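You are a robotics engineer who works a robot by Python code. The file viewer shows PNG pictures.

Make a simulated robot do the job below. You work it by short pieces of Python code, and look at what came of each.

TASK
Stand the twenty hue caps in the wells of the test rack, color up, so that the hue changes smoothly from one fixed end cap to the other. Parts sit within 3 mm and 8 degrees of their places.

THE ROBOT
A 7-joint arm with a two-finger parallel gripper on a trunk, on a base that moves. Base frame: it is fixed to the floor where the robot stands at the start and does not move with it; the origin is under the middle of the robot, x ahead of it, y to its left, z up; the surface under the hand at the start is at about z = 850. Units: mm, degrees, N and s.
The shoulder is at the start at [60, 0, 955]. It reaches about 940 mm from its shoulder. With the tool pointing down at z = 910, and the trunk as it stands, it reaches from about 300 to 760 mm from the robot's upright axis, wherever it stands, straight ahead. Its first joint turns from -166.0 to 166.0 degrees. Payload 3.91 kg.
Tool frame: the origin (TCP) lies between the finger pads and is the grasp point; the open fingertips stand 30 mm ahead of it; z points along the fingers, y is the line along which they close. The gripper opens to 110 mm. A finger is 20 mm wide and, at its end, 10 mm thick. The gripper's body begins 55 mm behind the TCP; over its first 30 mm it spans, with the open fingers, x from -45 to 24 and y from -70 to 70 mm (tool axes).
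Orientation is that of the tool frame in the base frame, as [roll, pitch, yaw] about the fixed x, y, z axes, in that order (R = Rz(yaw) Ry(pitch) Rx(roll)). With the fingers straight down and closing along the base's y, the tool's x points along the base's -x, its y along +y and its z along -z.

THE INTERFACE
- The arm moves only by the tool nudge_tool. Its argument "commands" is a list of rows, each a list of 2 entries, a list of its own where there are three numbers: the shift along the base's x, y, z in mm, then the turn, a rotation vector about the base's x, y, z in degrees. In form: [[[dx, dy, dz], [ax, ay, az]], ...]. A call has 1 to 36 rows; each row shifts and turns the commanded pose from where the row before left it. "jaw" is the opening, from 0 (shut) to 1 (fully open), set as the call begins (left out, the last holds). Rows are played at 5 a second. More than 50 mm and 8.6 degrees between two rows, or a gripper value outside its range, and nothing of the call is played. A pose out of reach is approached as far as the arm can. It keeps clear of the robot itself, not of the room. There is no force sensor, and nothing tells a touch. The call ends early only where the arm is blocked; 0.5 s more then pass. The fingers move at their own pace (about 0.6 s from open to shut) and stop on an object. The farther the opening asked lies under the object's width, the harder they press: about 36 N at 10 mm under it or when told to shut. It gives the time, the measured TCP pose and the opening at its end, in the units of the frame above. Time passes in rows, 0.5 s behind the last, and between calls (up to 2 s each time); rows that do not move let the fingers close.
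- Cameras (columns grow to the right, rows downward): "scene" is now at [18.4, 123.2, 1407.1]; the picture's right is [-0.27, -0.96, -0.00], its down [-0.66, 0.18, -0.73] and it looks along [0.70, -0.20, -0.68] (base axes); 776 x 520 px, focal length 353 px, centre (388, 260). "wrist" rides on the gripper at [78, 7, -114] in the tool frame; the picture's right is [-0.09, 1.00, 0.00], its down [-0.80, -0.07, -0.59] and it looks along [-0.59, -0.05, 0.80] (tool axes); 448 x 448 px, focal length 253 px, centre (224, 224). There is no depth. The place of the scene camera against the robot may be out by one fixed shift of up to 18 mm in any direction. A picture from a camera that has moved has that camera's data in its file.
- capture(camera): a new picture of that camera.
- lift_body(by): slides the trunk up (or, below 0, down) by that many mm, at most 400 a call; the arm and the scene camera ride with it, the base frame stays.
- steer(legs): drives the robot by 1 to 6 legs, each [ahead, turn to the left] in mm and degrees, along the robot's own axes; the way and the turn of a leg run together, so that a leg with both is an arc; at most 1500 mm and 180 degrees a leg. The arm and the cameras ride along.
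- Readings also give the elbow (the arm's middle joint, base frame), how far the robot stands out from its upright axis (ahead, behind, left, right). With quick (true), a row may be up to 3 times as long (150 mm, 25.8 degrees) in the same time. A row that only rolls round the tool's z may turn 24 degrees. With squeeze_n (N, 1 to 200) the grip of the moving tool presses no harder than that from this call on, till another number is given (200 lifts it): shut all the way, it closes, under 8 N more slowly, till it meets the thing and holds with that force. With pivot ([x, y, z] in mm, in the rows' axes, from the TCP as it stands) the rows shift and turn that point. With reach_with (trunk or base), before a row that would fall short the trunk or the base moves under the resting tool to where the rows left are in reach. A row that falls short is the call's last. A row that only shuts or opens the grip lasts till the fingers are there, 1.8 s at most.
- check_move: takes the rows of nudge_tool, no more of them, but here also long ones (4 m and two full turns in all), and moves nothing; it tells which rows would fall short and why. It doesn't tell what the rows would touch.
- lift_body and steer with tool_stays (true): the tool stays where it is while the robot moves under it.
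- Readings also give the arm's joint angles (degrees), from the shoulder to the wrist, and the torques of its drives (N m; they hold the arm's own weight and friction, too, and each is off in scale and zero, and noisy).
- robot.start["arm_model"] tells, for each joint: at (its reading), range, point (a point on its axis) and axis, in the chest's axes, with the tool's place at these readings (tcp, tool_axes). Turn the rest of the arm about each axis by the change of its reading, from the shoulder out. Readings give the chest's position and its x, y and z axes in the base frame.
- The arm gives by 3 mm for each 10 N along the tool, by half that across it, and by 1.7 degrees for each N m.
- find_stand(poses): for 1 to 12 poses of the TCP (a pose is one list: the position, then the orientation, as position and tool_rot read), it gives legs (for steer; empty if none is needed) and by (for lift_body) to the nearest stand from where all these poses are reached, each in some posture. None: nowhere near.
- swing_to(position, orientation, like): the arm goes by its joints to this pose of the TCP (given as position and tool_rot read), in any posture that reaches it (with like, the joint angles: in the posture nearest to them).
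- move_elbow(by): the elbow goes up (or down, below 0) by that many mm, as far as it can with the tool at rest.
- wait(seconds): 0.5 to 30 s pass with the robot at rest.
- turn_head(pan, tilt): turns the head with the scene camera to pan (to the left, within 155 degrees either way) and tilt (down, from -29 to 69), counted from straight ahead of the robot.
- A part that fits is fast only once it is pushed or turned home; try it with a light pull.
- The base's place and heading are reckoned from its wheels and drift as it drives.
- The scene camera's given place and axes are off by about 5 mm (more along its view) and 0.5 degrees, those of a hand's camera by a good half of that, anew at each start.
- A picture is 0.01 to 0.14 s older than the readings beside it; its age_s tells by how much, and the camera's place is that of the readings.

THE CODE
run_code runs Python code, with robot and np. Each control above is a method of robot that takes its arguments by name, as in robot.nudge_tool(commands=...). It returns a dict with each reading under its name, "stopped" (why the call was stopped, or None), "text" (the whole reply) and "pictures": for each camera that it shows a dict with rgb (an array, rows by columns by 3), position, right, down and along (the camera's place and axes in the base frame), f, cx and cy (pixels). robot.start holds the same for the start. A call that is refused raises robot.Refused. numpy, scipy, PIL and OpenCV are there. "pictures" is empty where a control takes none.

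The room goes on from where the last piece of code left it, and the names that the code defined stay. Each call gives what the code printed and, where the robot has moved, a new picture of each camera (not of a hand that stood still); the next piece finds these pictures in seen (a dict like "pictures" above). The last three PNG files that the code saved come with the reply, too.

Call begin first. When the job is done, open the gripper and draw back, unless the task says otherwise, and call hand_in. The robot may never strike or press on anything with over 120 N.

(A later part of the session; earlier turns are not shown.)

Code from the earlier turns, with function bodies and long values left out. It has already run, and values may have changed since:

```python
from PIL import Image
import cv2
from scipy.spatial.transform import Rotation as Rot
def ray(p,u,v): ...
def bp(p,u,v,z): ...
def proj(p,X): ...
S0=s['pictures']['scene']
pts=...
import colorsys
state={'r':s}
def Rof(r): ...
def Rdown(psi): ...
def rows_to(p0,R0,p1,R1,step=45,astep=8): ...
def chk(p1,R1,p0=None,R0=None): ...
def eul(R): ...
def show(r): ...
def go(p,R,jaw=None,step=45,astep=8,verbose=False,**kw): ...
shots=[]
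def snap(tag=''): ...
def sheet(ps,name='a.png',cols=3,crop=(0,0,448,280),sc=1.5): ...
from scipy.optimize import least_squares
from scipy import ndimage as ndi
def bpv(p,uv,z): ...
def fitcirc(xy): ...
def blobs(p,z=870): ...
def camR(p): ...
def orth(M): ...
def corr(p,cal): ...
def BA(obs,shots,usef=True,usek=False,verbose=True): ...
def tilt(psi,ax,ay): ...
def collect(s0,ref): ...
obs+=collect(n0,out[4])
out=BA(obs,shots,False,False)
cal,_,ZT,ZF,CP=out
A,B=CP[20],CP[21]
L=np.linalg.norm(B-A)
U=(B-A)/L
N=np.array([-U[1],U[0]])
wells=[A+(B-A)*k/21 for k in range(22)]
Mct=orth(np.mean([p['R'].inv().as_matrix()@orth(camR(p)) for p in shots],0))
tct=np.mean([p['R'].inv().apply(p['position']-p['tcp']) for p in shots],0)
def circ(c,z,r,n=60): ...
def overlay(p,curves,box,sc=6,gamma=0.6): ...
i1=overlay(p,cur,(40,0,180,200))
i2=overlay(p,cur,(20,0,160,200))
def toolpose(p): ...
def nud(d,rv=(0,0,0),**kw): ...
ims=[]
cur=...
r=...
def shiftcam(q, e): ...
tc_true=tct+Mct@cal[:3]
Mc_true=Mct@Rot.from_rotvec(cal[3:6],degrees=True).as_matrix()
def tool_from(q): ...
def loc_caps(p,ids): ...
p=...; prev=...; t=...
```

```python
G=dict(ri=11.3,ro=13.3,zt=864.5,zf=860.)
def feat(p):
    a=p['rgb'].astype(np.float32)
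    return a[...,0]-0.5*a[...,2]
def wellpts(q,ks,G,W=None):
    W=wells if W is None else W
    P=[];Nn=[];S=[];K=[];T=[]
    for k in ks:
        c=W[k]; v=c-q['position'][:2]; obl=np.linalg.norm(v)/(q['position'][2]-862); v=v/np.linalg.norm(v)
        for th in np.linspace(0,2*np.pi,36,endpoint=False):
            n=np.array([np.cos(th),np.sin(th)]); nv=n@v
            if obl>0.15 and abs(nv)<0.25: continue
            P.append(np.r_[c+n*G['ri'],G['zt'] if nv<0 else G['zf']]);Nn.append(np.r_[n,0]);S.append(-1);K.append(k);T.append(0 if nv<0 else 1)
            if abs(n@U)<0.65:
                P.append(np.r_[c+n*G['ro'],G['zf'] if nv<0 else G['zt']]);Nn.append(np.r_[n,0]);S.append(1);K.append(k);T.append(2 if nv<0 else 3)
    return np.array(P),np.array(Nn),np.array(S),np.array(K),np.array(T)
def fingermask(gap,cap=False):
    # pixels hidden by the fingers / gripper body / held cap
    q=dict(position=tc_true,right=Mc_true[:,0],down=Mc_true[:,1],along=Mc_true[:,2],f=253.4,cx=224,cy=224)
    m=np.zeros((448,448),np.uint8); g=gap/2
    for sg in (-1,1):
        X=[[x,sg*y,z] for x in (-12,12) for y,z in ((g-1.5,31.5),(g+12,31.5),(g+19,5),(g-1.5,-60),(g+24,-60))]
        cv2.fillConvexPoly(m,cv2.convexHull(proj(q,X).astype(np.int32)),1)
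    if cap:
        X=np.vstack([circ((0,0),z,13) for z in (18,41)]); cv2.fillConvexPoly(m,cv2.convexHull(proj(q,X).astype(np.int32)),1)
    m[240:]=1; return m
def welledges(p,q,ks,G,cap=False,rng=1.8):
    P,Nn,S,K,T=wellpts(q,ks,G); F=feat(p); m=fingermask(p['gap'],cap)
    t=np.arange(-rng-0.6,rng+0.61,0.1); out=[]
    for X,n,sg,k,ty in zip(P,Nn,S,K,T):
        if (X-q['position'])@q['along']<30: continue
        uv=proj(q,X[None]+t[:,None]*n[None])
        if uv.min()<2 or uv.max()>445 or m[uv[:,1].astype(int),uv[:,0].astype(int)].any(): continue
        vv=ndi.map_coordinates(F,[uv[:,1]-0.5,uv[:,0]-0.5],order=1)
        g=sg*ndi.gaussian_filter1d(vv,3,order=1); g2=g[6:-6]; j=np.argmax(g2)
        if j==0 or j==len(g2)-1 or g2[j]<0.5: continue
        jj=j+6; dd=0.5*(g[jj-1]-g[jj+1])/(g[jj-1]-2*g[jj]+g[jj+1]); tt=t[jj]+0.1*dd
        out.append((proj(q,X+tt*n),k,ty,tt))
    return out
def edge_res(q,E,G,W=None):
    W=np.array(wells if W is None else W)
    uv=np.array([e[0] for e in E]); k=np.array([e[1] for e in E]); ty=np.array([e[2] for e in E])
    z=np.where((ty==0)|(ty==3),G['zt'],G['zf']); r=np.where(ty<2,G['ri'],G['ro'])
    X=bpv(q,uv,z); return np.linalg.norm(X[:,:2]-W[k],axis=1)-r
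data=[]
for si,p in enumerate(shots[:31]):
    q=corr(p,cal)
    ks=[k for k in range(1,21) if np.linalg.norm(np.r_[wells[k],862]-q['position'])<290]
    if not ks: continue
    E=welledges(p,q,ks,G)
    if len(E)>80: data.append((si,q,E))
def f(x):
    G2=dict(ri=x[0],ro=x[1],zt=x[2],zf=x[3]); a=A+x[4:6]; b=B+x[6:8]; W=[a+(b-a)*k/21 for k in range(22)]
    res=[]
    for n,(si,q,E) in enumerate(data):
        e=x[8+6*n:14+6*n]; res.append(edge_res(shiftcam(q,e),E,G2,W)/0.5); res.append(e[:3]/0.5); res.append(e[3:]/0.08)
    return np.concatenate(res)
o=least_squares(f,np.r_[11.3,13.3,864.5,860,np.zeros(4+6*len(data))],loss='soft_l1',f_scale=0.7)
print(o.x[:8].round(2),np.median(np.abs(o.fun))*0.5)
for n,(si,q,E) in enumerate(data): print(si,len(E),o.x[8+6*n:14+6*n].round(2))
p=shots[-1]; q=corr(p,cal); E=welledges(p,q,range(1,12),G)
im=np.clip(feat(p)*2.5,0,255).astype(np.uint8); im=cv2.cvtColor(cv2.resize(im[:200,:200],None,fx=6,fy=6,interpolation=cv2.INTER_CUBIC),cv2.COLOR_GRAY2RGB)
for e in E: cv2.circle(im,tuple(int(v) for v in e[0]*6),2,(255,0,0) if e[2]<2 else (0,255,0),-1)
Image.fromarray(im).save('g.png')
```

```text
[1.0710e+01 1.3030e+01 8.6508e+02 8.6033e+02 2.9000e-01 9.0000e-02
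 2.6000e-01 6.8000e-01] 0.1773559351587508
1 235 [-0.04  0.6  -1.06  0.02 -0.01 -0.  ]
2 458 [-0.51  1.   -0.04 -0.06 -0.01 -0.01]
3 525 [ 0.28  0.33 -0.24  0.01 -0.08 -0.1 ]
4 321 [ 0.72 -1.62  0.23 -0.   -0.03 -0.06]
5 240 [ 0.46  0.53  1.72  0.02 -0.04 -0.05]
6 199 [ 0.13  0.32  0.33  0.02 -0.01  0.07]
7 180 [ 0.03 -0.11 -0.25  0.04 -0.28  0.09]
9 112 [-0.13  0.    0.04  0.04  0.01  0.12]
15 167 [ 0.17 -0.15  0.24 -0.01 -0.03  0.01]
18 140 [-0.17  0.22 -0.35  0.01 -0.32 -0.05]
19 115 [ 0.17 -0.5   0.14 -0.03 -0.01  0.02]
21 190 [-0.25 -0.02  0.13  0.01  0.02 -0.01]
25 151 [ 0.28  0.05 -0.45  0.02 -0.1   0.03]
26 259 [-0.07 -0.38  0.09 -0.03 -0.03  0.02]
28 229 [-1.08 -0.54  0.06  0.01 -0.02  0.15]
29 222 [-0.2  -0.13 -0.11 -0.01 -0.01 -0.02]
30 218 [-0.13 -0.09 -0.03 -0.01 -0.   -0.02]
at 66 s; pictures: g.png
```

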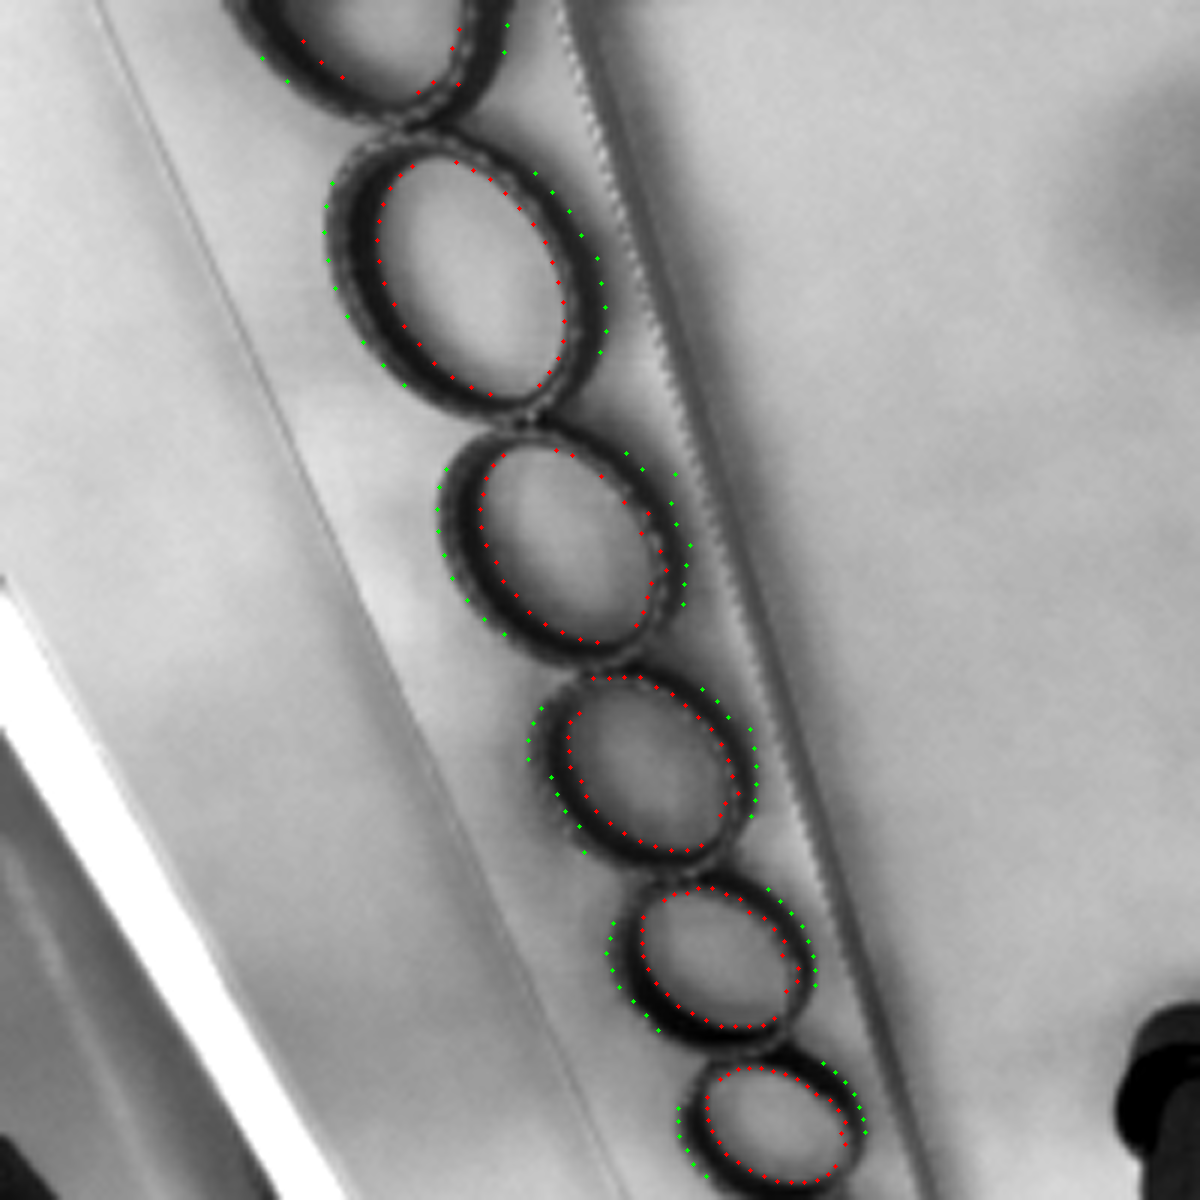

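```python
G=dict(ri=10.75,ro=13.05,zt=865.0,zf=860.3)
A2=A+o.x[4:6]*0.5; B2=B+o.x[6:8]*0.5; wells=[A2+(B2-A2)*k/21 for k in range(22)]
Sq=dict(S0); M=orth(camR(S0)); Sq['right'],Sq['down'],Sq['along']=M.T
def centroid(p,u,v):
    rgb=p['rgb'].astype(float); u0,v0=int(u),int(v); w=rgb[v0-7:v0+8,u0-8:u0+9]; c=rgb[v0,u0]; cd=c-c.mean()
    val=np.clip(((w-w.mean(2,keepdims=True))@cd/(cd@cd)-0.3)/0.5,0,1); lab,_=ndi.label(val>0); val=val*(lab==lab[7,8])
    y,x=ndi.center_of_mass(val); return np.array([u0-8+x+0.5,v0-7+y+0.5])
suv={i:centroid(S0,200+a/3,150+b/3) for i,(a,b) in enumerate(pts)}
f=lambda e: np.concatenate([proj(shiftcam(Sq,e),np.r_[CP[i],ZT])-suv[i] for i in range(1,20)])
oo=least_squares(f,np.zeros(6)); print(oo.x.round(2),oo.fun.std()); Sc=shiftcam(Sq,oo.x); escene=oo.x
CP[0]=bp(Sc,*suv[0],ZT)[:2]; print('cap0',CP[0])
def S3(a,b,z): return bp(Sc,200+a/3,150+b/3,z).round(0)
print('glasses',S3(581,215,855),S3(695,160,855),S3(622,230,855),S3(713,185,855))
for z in (940,960,980): print(z,S3(600,88,z),S3(720,33,z))
print('sign',S3(930,48,852),S3(1062,138,852),S3(1362,48,852),[bp(Sc,544,85,z).round() for z in (1000,1050,1100)])
print('tray',S3(1052,176,856),S3(1184,267,856))
print('black board',S3(1216,326,856),S3(1327,403,856))
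print('bits',S3(793,256,857),S3(860,353,857),S3(697,478,855),S3(753,435,855),S3(155,366,855),S3(230,353,855),S3(817,126,855),S3(872,121,855),S3(911,92,855))
Image.fromarray(S0['rgb']).crop((370,50,690,290)).resize((1600,1200),Image.LANCZOS).save('h.png')
```

```text
[14.64  8.2   2.4   0.13  0.04  0.46] 0.07819256925970479
cap0 [755.85836966 153.37014558]
glasses [741. -75. 855.] [ 794. -200.  855.] [ 711. -103.  855.] [ 752. -202.  855.]
940 [ 802. -109.  940.] [ 866. -244.  940.]
960 [769. -98. 960.] [ 831. -228.  960.]
980 [736. -88. 980.] [ 795. -212.  980.]
sign [ 931. -520.  852.] [ 740. -552.  852.] [ 808. -966.  852.] [array([1195., -766., 1000.]), array([1053., -656., 1050.]), array([ 911., -547., 1100.])]
tray [ 683. -502.  856.] [ 542. -530.  856.]
black board [ 475. -506.  856.] [ 386. -526.  856.]
bits [ 638. -228.  857.] [ 519. -229.  857.] [441. -70. 855.] [ 467. -121.  855.] [647. 280. 855.] [646. 225. 855.] [ 817. -334.  855.] [ 811. -389.  855.] [ 850. -452.  855.]
at 66 s; pictures: h.png
```

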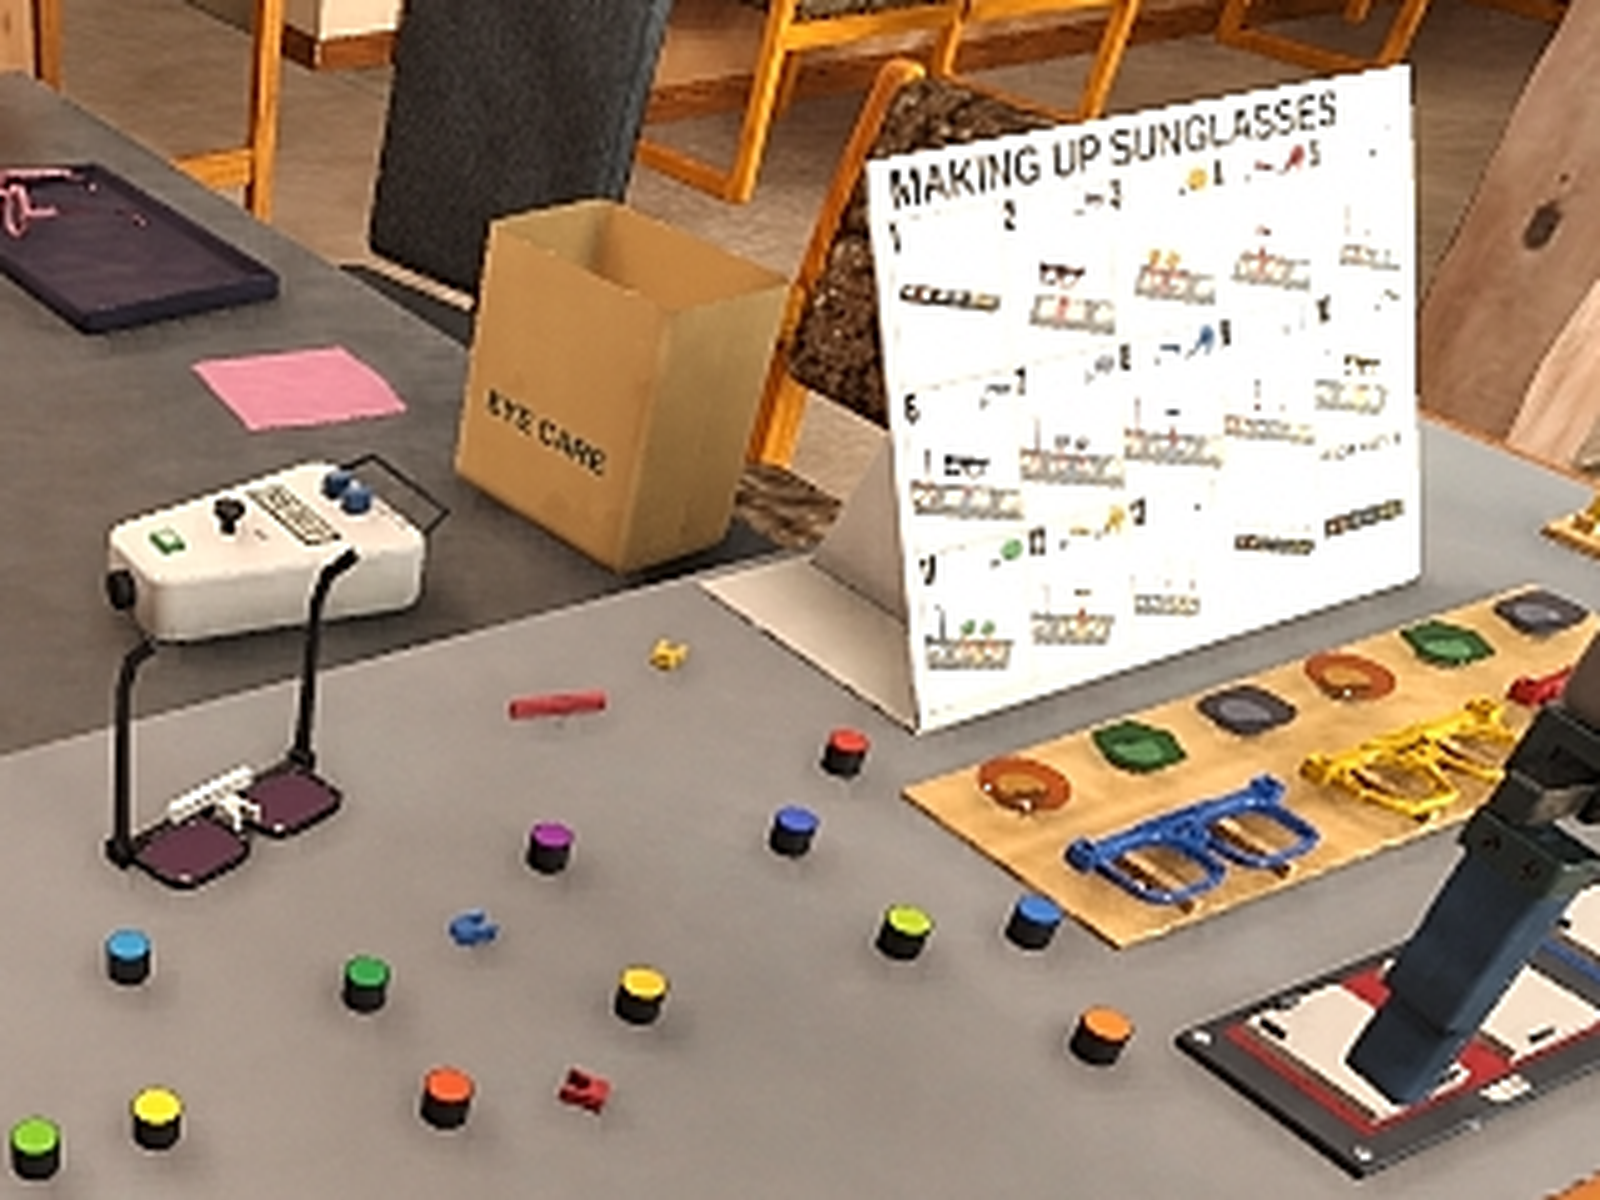

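```python
HUE={i:np.median([b['hue'] for _,j,b in obs if j==i]) for i in range(1,20)}; HUE[0]=150
order=sorted(range(20),key=lambda i:HUE[i]); print([(k+1,i,round(HUE[i])) for k,i in enumerate(order)])
cmd={}
def sync():
    # best guess of the commanded pose from the readings
    p=snap('sync'); t,R=toolpose(p); cmd['p']=(t+np.array(state['r']['position']))/2; cmd['R']=R
def mv(p,R=None,step=45,astep=8,extra=0,**kw):
    R=cmd['R'] if R is None else R
    rows=rows_to(cmd['p'],cmd['R'],p,R,step,astep)+[[[0,0,0],[0,0,0]]]*extra
    while rows:
        r=robot.nudge_tool(commands=rows[:36],**kw); rows=rows[36:]; state['r']=r
        if r['stopped']:
            print('STOPPED',r['stopped'],r['position']); sync(); raise RuntimeError('stopped')
    cmd['p']=np.array(p,float); cmd['R']=R
    e=np.array(r['position'])-cmd['p']
    if np.linalg.norm(e)>4: print('warn: off by',e.round(1))
    return r
def best(p):
    # calibrated camera, with its position averaged with the TCP reading
    q=corr(p,cal); t,R=tool_from(q); d=(p['tcp']-t)*0.5; q['position']=q['position']+d; return q
def findcap(p,q,xy,z,hue=None,tol=12):
    # edge fit of the colored disc near the expected place
    rgb=p['rgb'].astype(np.float32); c=np.array(xy[:2],float)
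    u,v=proj(q,np.r_[c,z]); 
    if not(5<u<443 and 5<v<250): return None
    col=np.median(rgb[int(v)-2:int(v)+3,int(u)-2:int(u)+3].reshape(-1,3),0); cd=col-col.mean()
    if np.linalg.norm(cd)<22: return None
    h=colorsys.rgb_to_hsv(*col)[0]*360
    if hue is not None and abs((h-hue+180)%360-180)>14: return None
    val=(rgb-rgb.mean(2,keepdims=True))@cd/(cd@cd)
    for it in range(3):
        E=[]
        for a in np.linspace(0,2*np.pi,60,endpoint=False):
            t=np.arange(0,20,0.1); X=np.c_[c[0]+t*np.cos(a),c[1]+t*np.sin(a),np.full(len(t),z)]
            uv=proj(q,X); vv=ndi.map_coordinates(val,[uv[:,1]-0.5,uv[:,0]-0.5],order=1,cval=1); j=np.argmax(vv<0.5)
            if j>0: E.append(X[j-1,:2]+(X[j,:2]-X[j-1,:2])*(vv[j-1]-0.5)/(vv[j-1]-vv[j]))
        if len(E)<25: return None
        E=np.array(E); o=least_squares(lambda x:np.linalg.norm(E-x[:2],axis=1)-x[2],np.r_[c,9.8],loss='cauchy',f_scale=0.15); c=o.x[:2]
    return dict(c=np.r_[c,z],r=o.x[2],med=np.median(np.abs(o.fun)),hue=h,col=col,uv=proj(q,np.r_[c,z]))
sync()
i=14; psi=-80
mv(np.r_[cmd['p'][:2],990],jaw=0.42)
mv([560,-290,990],Rdown(psi))
mv(np.r_[CP[i],950],Rdown(psi),extra=1)
for z in (950,925):
    mv(np.r_[cmd['p'][:2],z],extra=1)
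    p=snap(); q=best(p); t,R=tool_from(q); b=findcap(p,q,CP[i],ZT,HUE[i])
    print(t.round(2),(R*Rdown(psi).inv()).as_rotvec(degrees=True).round(2),b['c'].round(2),b['r'].round(2),b['med'].round(2),b['hue'],state['r']['joint angles'])
```

```text
[(1, 16, 6), (2, 12, 15), (3, 19, 25), (4, 6, 35), (5, 13, 44), (6, 9, 52), (7, 17, 67), (8, 8, 84), (9, 5, 111), (10, 11, 130), (11, 0, 150), (12, 1, 170), (13, 7, 185), (14, 10, 200), (15, 18, 215), (16, 15, 230), (17, 4, 246), (18, 3, 267), (19, 2, 287), (20, 14, 305)]
[ 679.85 -289.46  951.64] [-0.17 -0.13 -0.15] [ 681.15 -290.81  869.53] 9.89 0.02 305.39325 [35.0, 56.6, 30.5, 40.1, -25.2, 87.3, 64.1]
[ 680.28 -289.9   926.94] [-0.17 -0.18 -0.1 ] [ 681.29 -290.6   869.53] 9.81 0.03 305.29413 [35.6, 56.8, 30.0, 43.7, -25.0, 83.7, 64.8]
at 72 s; pictures: scene, wrist
```

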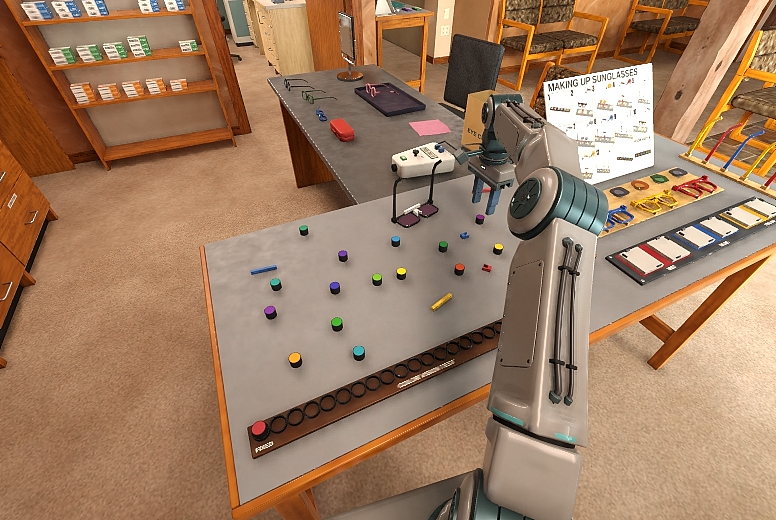

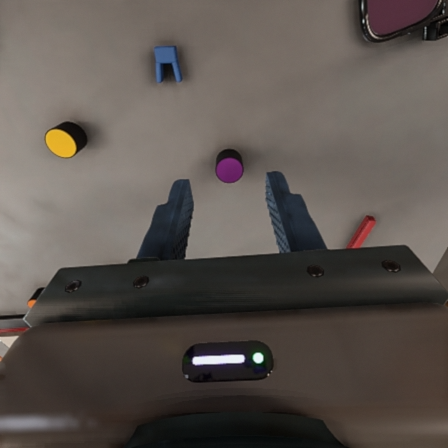

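```python
def look(i,xy,z=None):
    p=snap(); q=best(p); t,R=tool_from(q); b=findcap(p,q,xy,ZT if z is None else z,HUE[i]); return p,q,t,R,b
p,q,t,R,b=look(14,CP[14])
mv(cmd['p']+np.r_[(b['c']-t)[:2],900-t[2]],extra=1)
p,q,t,R,b=look(14,b['c']); print(t.round(2),R.inv().apply(b['c']-t).round(2),b['r'].round(3))
mv(cmd['p']+np.r_[(b['c']-t)[:2],890-t[2]],extra=1)
p,q,t,R,b=look(14,b['c']); print(t.round(2),R.inv().apply(b['c']-t).round(2),b['r'].round(3)); pa=p
r=robot.nudge_tool(commands=[[[0,0,0],[0,0,0]]]*3,jaw=0,squeeze_n=15); state['r']=r; show(r)
p,q,t,R,b=look(14,b['c']); print(t.round(2),R.inv().apply(b['c']-t).round(2),b['r'].round(3),b['uv']); pb=p
held=R.inv().apply(b['c']-t)
mv(cmd['p']+[0,0,40],extra=1); show(state['r'])
qtool=dict(position=tc_true,right=Mc_true[:,0],down=Mc_true[:,1],along=Mc_true[:,2],f=253.4,cx=224,cy=224)
p=snap(); b=findcap(p,qtool,held,held[2],HUE[14]); print(b)
sheet([pa,pb,p],'i.png',crop=(164,130,294,260),sc=5)
```

```text
Traceback (most recent call last):
  File "code16", line 6, in <module>
    p,q,t,R,b=look(14,b['c']); print(t.round(2),R.inv().apply(b['c']-t).round(2),b['r'].round(3))
                                                              ~^^^^^
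TypeError: 'NoneType' object is not subscriptable
at 72 s; pictures: scene, wrist
```

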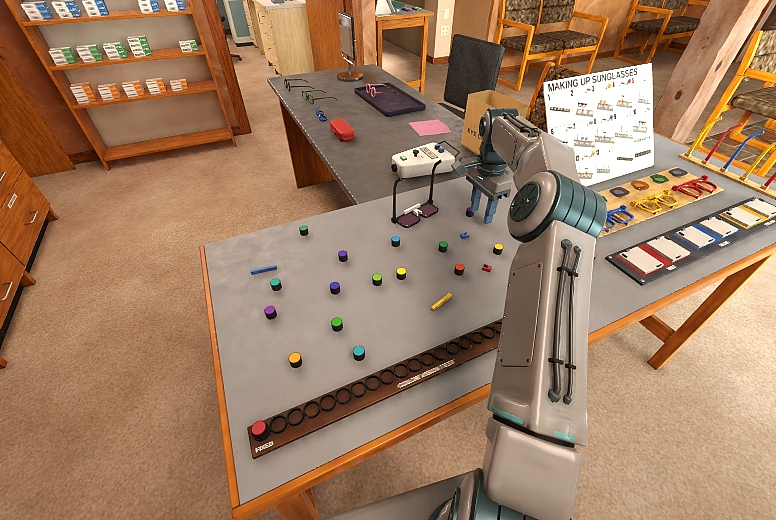

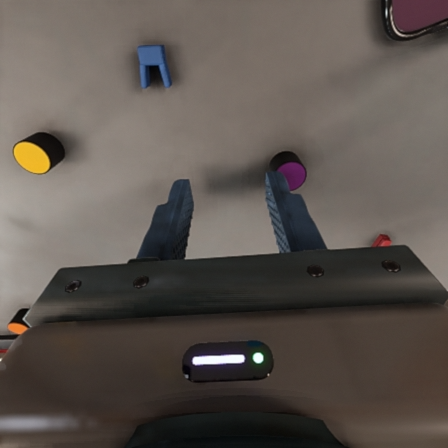

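```python
show(state['r']); print(cmd['p'])
for p in shots[-3:]:
    q=best(p); t,R=tool_from(q); print(t.round(1),p['gap'],[(b['c'].round(1),round(b['hue']),round(b['r'],1)) for b in blobs(q,ZT)])
sheet(shots[-3:]+[seen['wrist']],'i.png',cols=2,crop=(100,100,350,260),sc=4)
```

```text
72.4 [682.4, -289.5, 898.8] [179.8, 0.2, 99.9] 46.4 [35.8, 58.1, 29.3, 46.0, -25.1, 80.2, 65.2] elbow [342.5, -183.9, 1126.3] chest [0.0, -0.4, 955.3] None
[ 682.80882825 -290.72221573  898.06483572]
[ 680.3 -289.9  926.9] 46.4 [(array([ 638.6, -224. ,  869.5]), 216, np.float64(6.0)), (array([ 564.2, -280.2,  869.5]), 44, np.float64(9.9)), (array([ 681.3, -290.6,  869.5]), 305, np.float64(9.8)), (array([ 802.7, -341.1,  869.5]), 0, np.float64(11.5))]
[ 680.3 -289.9  926.9] 46.4 [(array([ 638.7, -224.1,  869.5]), 217, np.float64(6.1)), (array([ 564.2, -280.2,  869.5]), 44, np.float64(9.9)), (array([ 681.3, -290.6,  869.5]), 304, np.float64(9.8)), (array([ 802.6, -341.2,  869.5]), 360, np.float64(11.5))]
[ 682.5 -290.4  898.3] 46.4 [(array([ 639.5, -223.8,  869.5]), 217, np.float64(6.2)), (array([ 564.3, -279.3,  869.5]), 44, np.float64(9.8)), (array([ 715.7, -275.5,  869.5]), 308, np.float64(4.9)), (array([ 801.8, -326. ,  869.5]), 359, np.float64(6.7)), (array([ 482. , -468.7,  869.5]), 25, np.float64(10.1))]
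at 72 s; pictures: i.png
```

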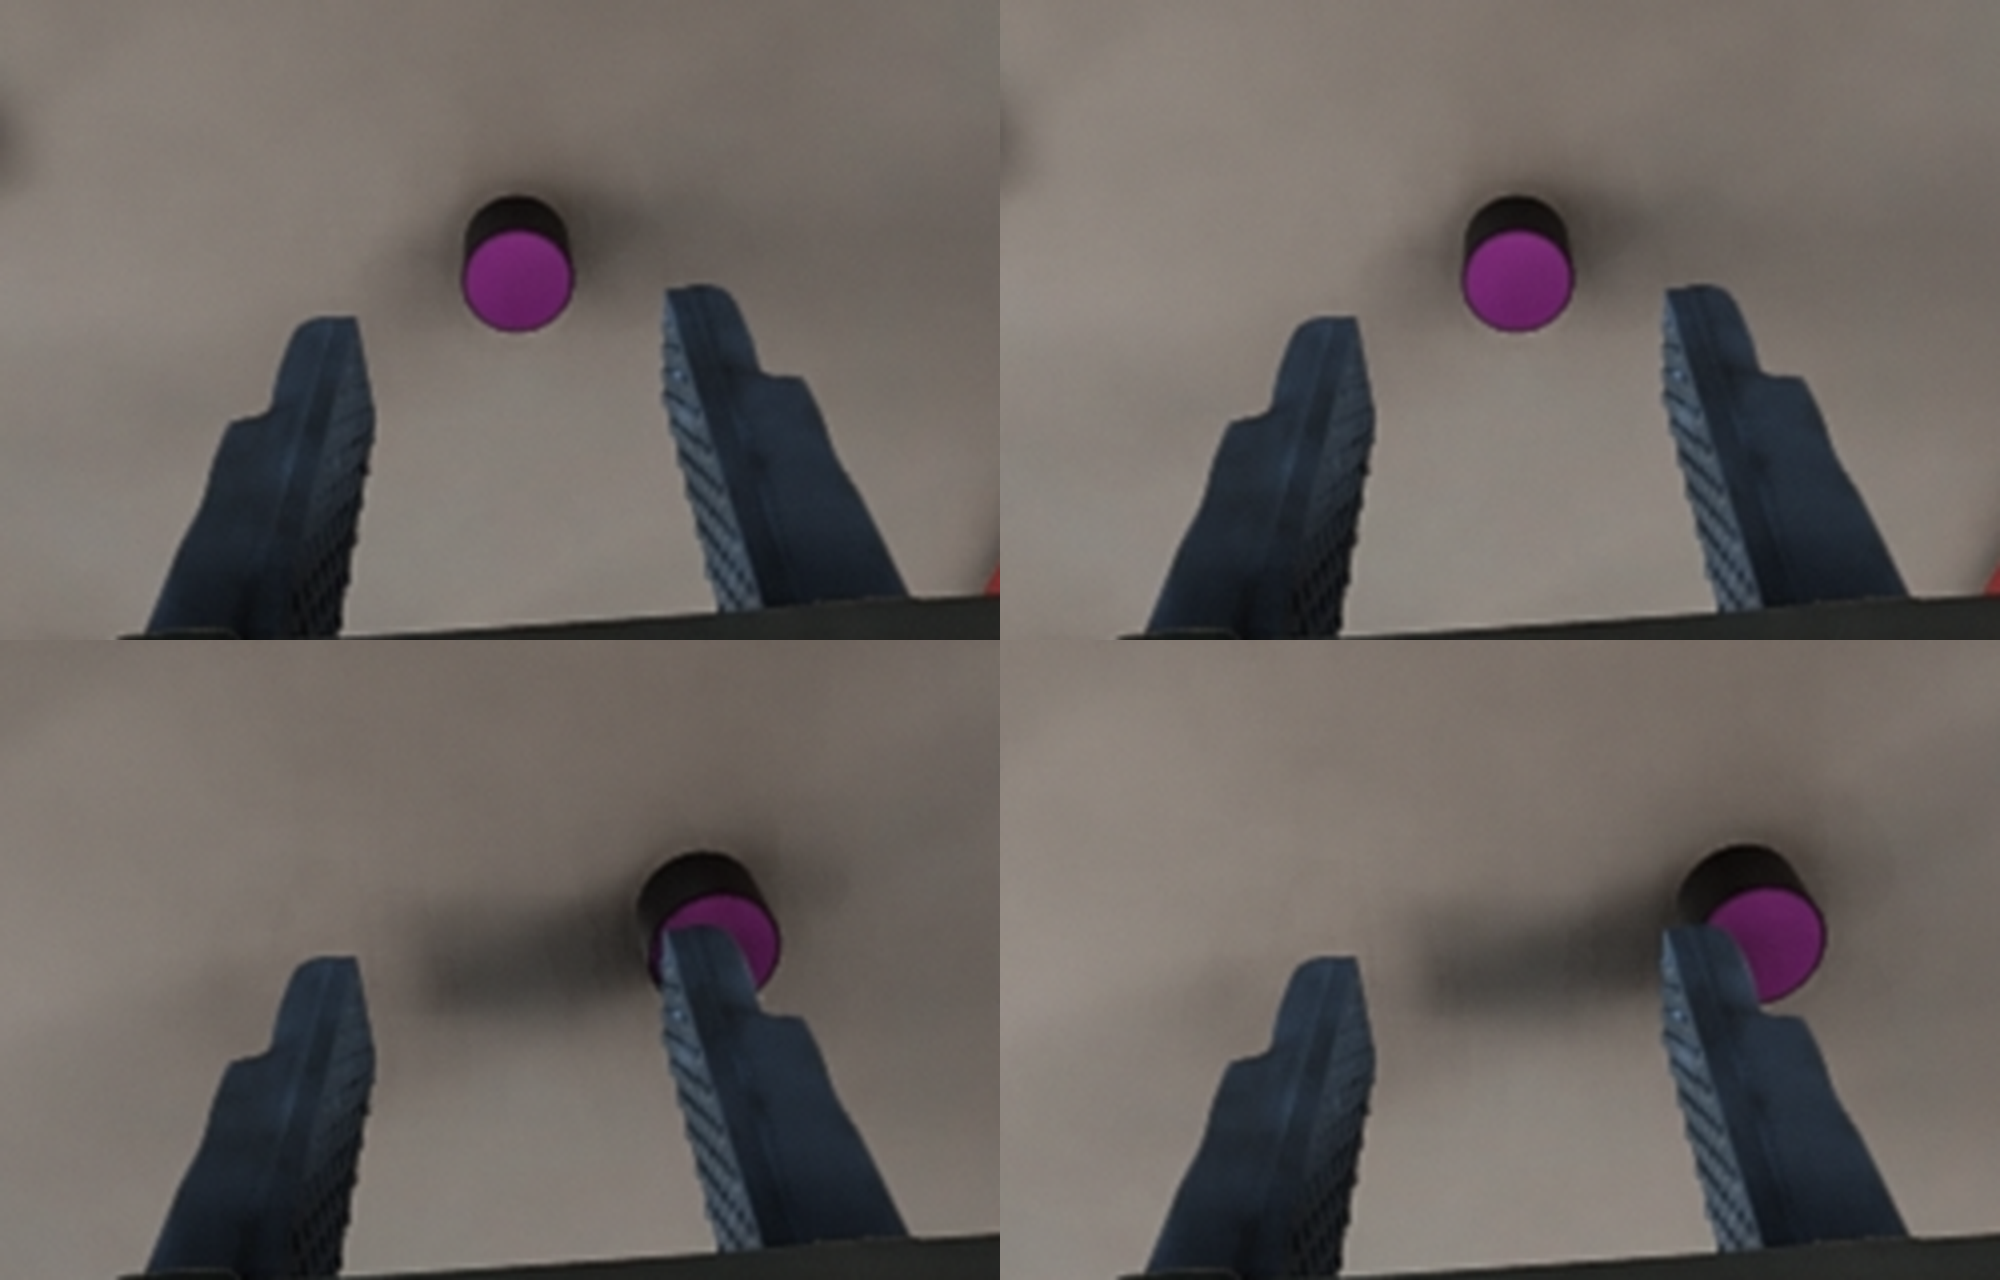

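```python
mv(cmd['p']+[0,0,45],extra=1)
for k in range(3):
    p=snap(); q=best(p); t,R=tool_from(q); print(t.round(1),[(b['c'].round(1),round(b['hue']),round(b['r'],1)) for b in blobs(q,ZT) if b['hue']>280 and b['hue']<330])
    state['r']=robot.wait(seconds=1)
```

```text
[ 680.6 -290.3  944. ] [(array([ 752.7, -268.7,  869.5]), 306, np.float64(9.9))]
[ 681.3 -291.2  943.1] [(array([ 753.6, -269.5,  869.5]), 306, np.float64(9.8))]
[ 681.3 -291.2  943.1] [(array([ 753.7, -269.4,  869.5]), 306, np.float64(9.8))]
at 76 s; pictures: scene, wrist
```

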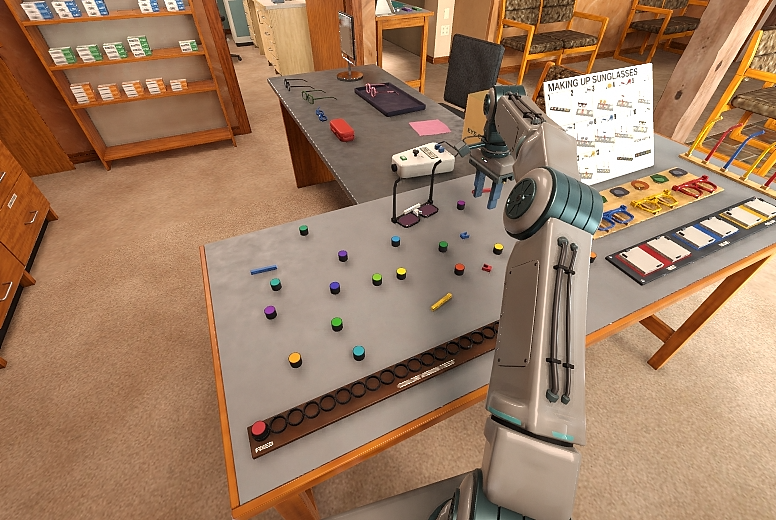

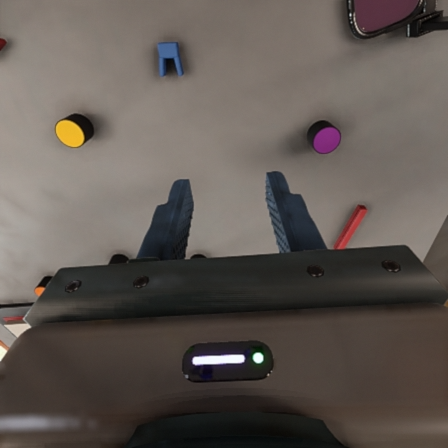

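```python
CP[14]=np.array([753.3,-269.2])
def Rlean(psi,al): return Rdown(psi)*Rot.from_euler('y',-al,degrees=True)
print(Rlean(10,20).apply([0,0,1]))
mv([620,-290,980])
mv([600,-250,980],Rlean(10,20),extra=1); p=snap()
def chk2(p1,R1): return robot.check_move(commands=rows_to(cmd['p'],cmd['R'],p1,R1))['text']
for psi,al in [(10,0),(10,15),(10,20),(10,25)]:
    R=Rlean(psi,al); print(psi,al,chk2(np.r_[CP[14],864.5]-R.apply([0,0,25.5]),R))
mv([640,-200,1020],Rlean(10,45),extra=1); p2=snap()
sheet([p,p2],'i.png',cols=2,crop=(0,0,448,280),sc=2.2)
```

```text
[ 0.33682409  0.05939117 -0.93969262]
10 0 would fall short: row 4 (row 4: the arm is stretched; short by 20.0 mm and 2.0 degrees; no clear posture reaches the last pose from here; it does with the base 100.0 mm ahead and 0.0 to the left; it does with the tool turned by [5.0, -30.0, 0.0] degrees about the base axes; with reach_with the robot looks for a place from which the rows are in reach)
10 15 every row is in reach
10 20 every row is in reach
10 25 every row is in reach
at 81 s; pictures: scene, wrist, i.png
```

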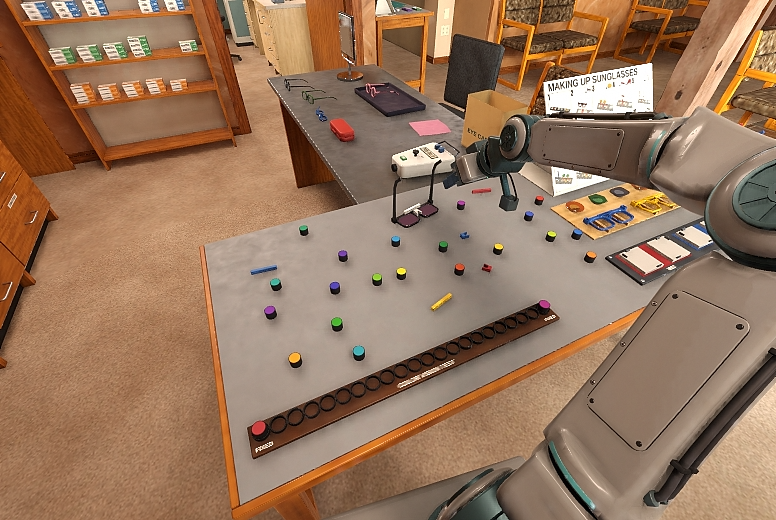

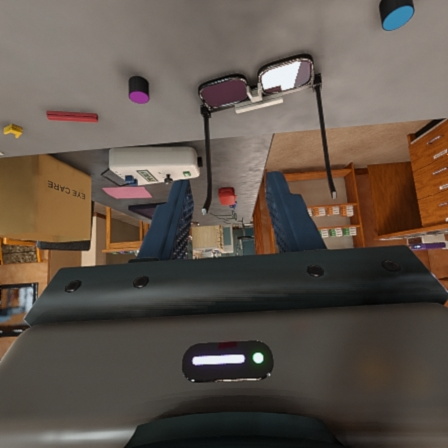

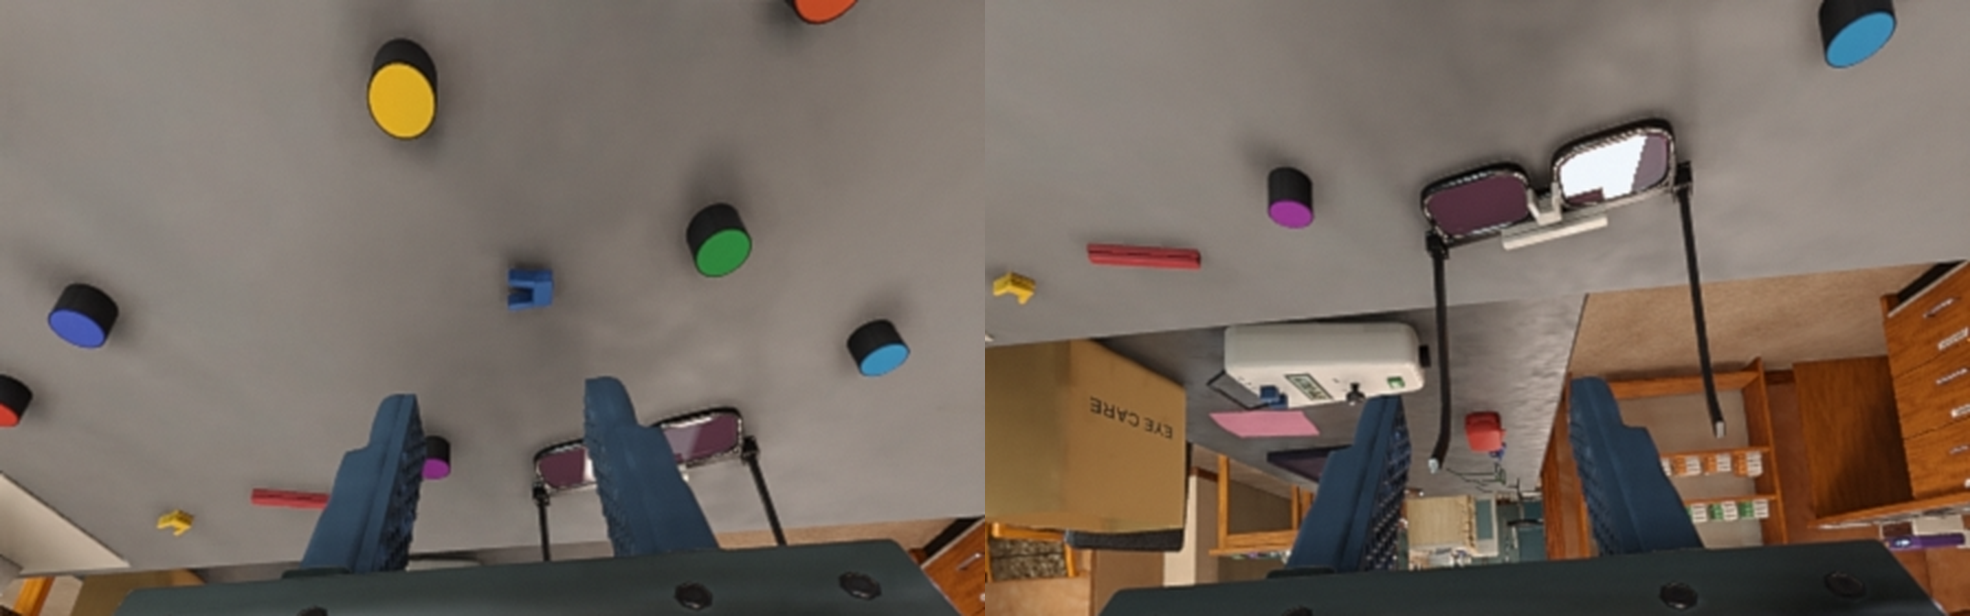

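```python
def tri(L):
    Am=np.zeros((3,3));bm=np.zeros(3)
    for p,(u,v) in L:
        d=ray(p,u,v); Pm=np.eye(3)-np.outer(d,d); Am+=Pm; bm+=Pm@p['position']
    X=np.linalg.solve(Am,bm); return X
q2=best(p2)
T1=tri([(Sc,(370+354/5,50+552/5)),(q2,((1434-985)/2.2,467/2.2))]); T2=tri([(Sc,(370+152/5,50+645/5)),(q2,((1720-985)/2.2,430/2.2))])
H1=tri([(Sc,(370+300/5,50+755/5)),(q2,((1437-985)/2.2,243/2.2))]); H2=tri([(Sc,(370+120/5,50+850/5)),(q2,((1683-985)/2.2,178/2.2))])
print(T1.round(),T2.round(),H1.round(),H2.round())
OBS=np.vstack([np.linspace(H1,np.r_[H1[:2],T1[2]-20],25),np.linspace(np.r_[H1[:2],T1[2]-20],T1,6),np.linspace(H2,np.r_[H2[:2],T2[2]-20],25),np.linspace(np.r_[H2[:2],T2[2]-20],T2,6)])
def clear(tcp,R,P=None,gap=46):
    P=OBS if P is None else P
    X=R.inv().apply(P-tcp); d=[]
    for lo,hi in [((-10,-gap/2-20,-55),(10,gap/2+20,30)),((-45,-70,-85),(24,70,-55)),((-50,-72,-140),(45,72,-85)),((24,-25,-150),(105,35,-95)),((-55,-55,-260),(55,55,-140))]:
        d.append(np.linalg.norm(np.maximum(0,np.maximum(np.array(lo)-X,X-np.array(hi))),axis=1).min())
    return np.round(d)
for psi,al in [(10,20),(10,25),(20,25),(30,25)]:
    R=Rlean(psi,al); t=np.r_[CP[14],864.5]-R.apply([0,0,25.5]); print(psi,al,clear(t,R),clear(t+[0,0,30],R),chk2(t,R)[:60])
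for psi in (-80,-40,-15,0,20):
    print(psi,clear(np.r_[CP[10],890],Rdown(psi)),clear(np.r_[CP[10],930],Rdown(psi)))
```

```text
[ 779. -207.  990.] [722. -85. 989.] [ 800. -197.  856.] [741. -77. 857.]
10 20 [ 52.  32.  28. 105.  64.] [ 52.  22.  37. 103.  89.] every row is in reach
10 25 [ 52.  41.  38. 114.  74.] [ 52.  30.  46. 111.  96.] every row is in reach
20 25 [ 58.  50.  47. 122.  81.] [ 58.  39.  54. 119. 102.] every row is in reach
30 25 [ 66.  57.  55. 129.  88.] [ 66.  47.  61. 127. 107.] every row is in reach
-80 [46.  4.  0. 70. 41.] [36.  0. 26. 78. 81.]
-40 [70. 29. 20. 94. 43.] [ 61.  25.  33. 101.  82.]
-15 [77. 31. 23. 97. 44.] [ 63.  28.  34. 103.  82.]
0 [73. 27. 17. 92. 42.] [58. 22. 31. 98. 82.]
20 [63. 16.  3. 82. 41.] [44.  8. 26. 89. 81.]
at 81 s; pictures: scene, wrist
```

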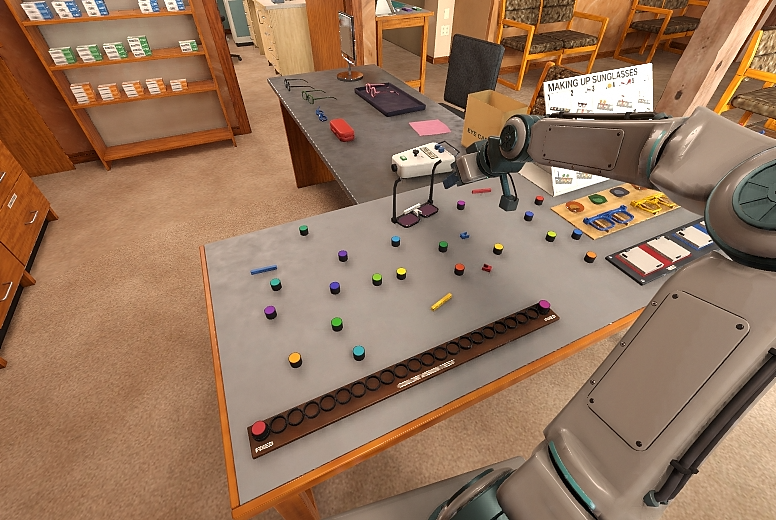

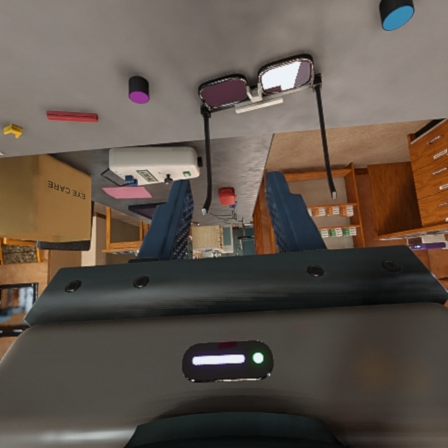

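```python
ZG=ZT-5; GZ=25.5
qtool=dict(position=tc_true,right=Mc_true[:,0],down=Mc_true[:,1],along=Mc_true[:,2],f=253.4,cx=224,cy=224)
class Fail(Exception): pass
def pick(i,R,back=(55,24),sq=15):
    ax=R.apply([0,0,1]); c=np.array(CP[i]); log=[]
    tgt=lambda c,bk: np.r_[c[:2],ZG]-ax*(GZ+bk)
    mv(tgt(c,back[0]),R,jaw=0.42,extra=1)
    for bk in (back[1],0,None):
        p,q,t,Rm,b=look(i,c)
        if b is None or np.linalg.norm(b['c'][:2]-c[:2])>5 or b['med']>0.25 or not 9.2<b['r']<10.5:
            mv(tgt(c,back[0]),R,extra=1); raise Fail(f'cap {i} not as expected: {b}')
        c=b['c']; log.append((b['r'],(c-q['position'])@q['along'],q['position'][2]-ZT))
        if bk is None: break
        mv(cmd['p']+tgt(c,bk)-t,R,extra=1,step=20)
    off=Rm.inv().apply(np.r_[c[:2],ZG]-t)-[0,0,GZ]
    if np.abs(off).max()>1.8:
        mv(cmd['p']+Rm.apply(off),R,extra=1)
    r=robot.nudge_tool(commands=[[[0,0,0],[0,0,0]]]*3,jaw=0,squeeze_n=sq); state['r']=r
    p,q,t,Rm,b=look(i,c); state['pg']=p
    if b is None or not 16<r['finger_gap']<23: raise Fail(f'grip of cap {i}: gap {r["finger_gap"]}')
    log.append((b['r'],(c-q['position'])@q['along'],q['position'][2]-ZT))
    H=dict(i=i,top=Rm.inv().apply(b['c']-t),up=Rm.inv().apply([0,0,1]),uv=b['uv'],r=b['r'],log=log,cmdz=cmd['p'][2],col=b['col'])
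    print('pick',i,'hue',round(b['hue']),'gap',r['finger_gap'],'off',off.round(1),'top',H['top'].round(2),'r',[round(float(l[0]),3) for l in log])
    state['held']=H; return H
R=Rlean(20,25)
mv([640,-290,980],R)
H=pick(14,R)
mv(cmd['p']+[0,0,12],extra=0); mv(cmd['p']-R.apply([0,0,40]),extra=1); p=snap(); show(state['r'])
sheet([shots[-3],state['pg'],p],'i.png',crop=(164,130,294,260),sc=5)
```

```text
pick 14 hue 310 gap 20.3 off [ 0.5  0.3 -0.3] top [-1.88 -0.29 20.61] r [9.787, 9.854, 9.745, 9.495]
89.3 [728.8, -278.3, 935.4] [179.9, 25.1, -159.8] 20.3 [50.6, 60.5, 58.6, 54.5, -35.8, 63.0, -29.9] elbow [302.0, -239.1, 1125.1] chest [0.1, -0.4, 955.5] None
at 89 s; pictures: scene, wrist, i.png
```

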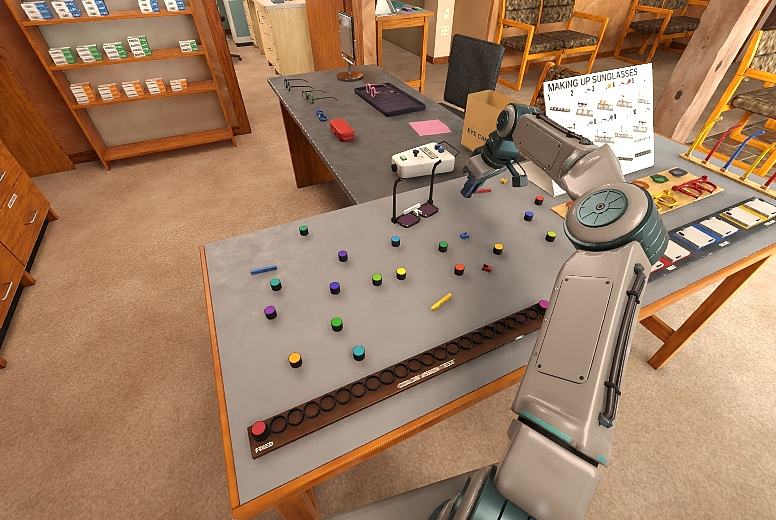

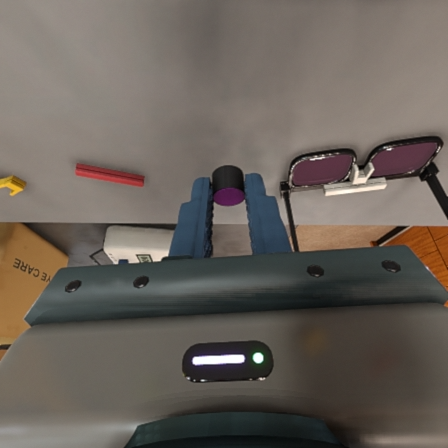

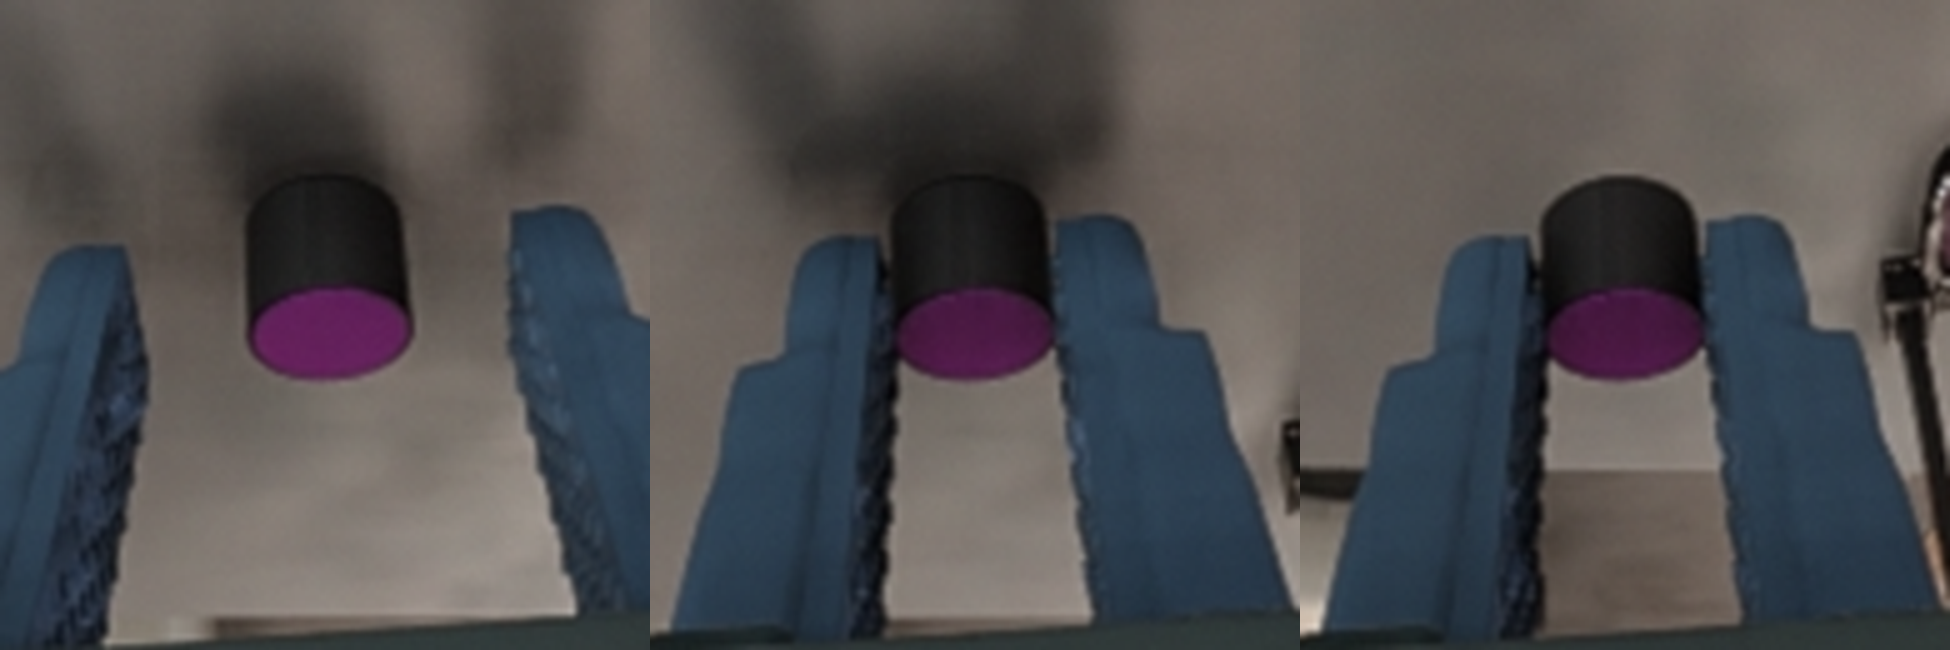

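```python
def setdown(xy,R):
    H=state['held']
    tcp=np.r_[xy,ZT]-R.apply(H['top'])
    mv(tcp+[0,0,50],R); mv(tcp+[0,0,6],R,extra=1,step=25)
    p=snap(); t,Rm=tool_from(best(p))
    mv(cmd['p']+[0,0,tcp[2]-t[2]-0.3],R,extra=1)
    p=snap(); t,Rm=tool_from(best(p)); print('setdown dz',(t[2]-tcp[2]).round(2))
    r=robot.nudge_tool(commands=[[[0,0,0],[0,0,0]]]*3,jaw=0.42); state['r']=r
    mv(cmd['p']-R.apply([0,0,25])+[0,0,10],R); mv(cmd['p']+[0,0,25],R,extra=1)
    p,q,t,Rm,b=look(H['i'],xy); print('now at',None if b is None else (b['c'].round(1),b['r'].round(2)))
    if b is None: raise Fail('lost')
    CP[H['i']]=b['c'][:2]; state['held']=None
mv([660,-320,950])
setdown([480,-360],Rlean(0,25))
mv(np.r_[CP[14],960],Rdown(-80))
H=pick(14,Rdown(-80))
mv(cmd['p']+[0,0,45],extra=1); p=snap()
print(findcap(p,qtool,H['top'],H['top'][2],HUE[14]))
sheet([shots[-3],state['pg'],p],'i.png',crop=(164,130,294,260),sc=5)
```

```text
setdown dz 0.13
now at (array([ 477.6, -358. ,  869.5]), np.float64(9.77))
Traceback (most recent call last):
  File "code22", line 17, in <module>
    H=pick(14,Rdown(-80))
  File "code21", line 21, in pick
    if b is None or not 16<r['finger_gap']<23: raise Fail(f'grip of cap {i}: gap {r["finger_gap"]}')
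                                               ^^^^^^^^^^^^^^^^^^^^^^^^^^^^^^^^^^^^^^^^^^^^^^^^^^^^^
Fail: grip of cap 14: gap 19.8
at 103 s; pictures: scene, wrist
```

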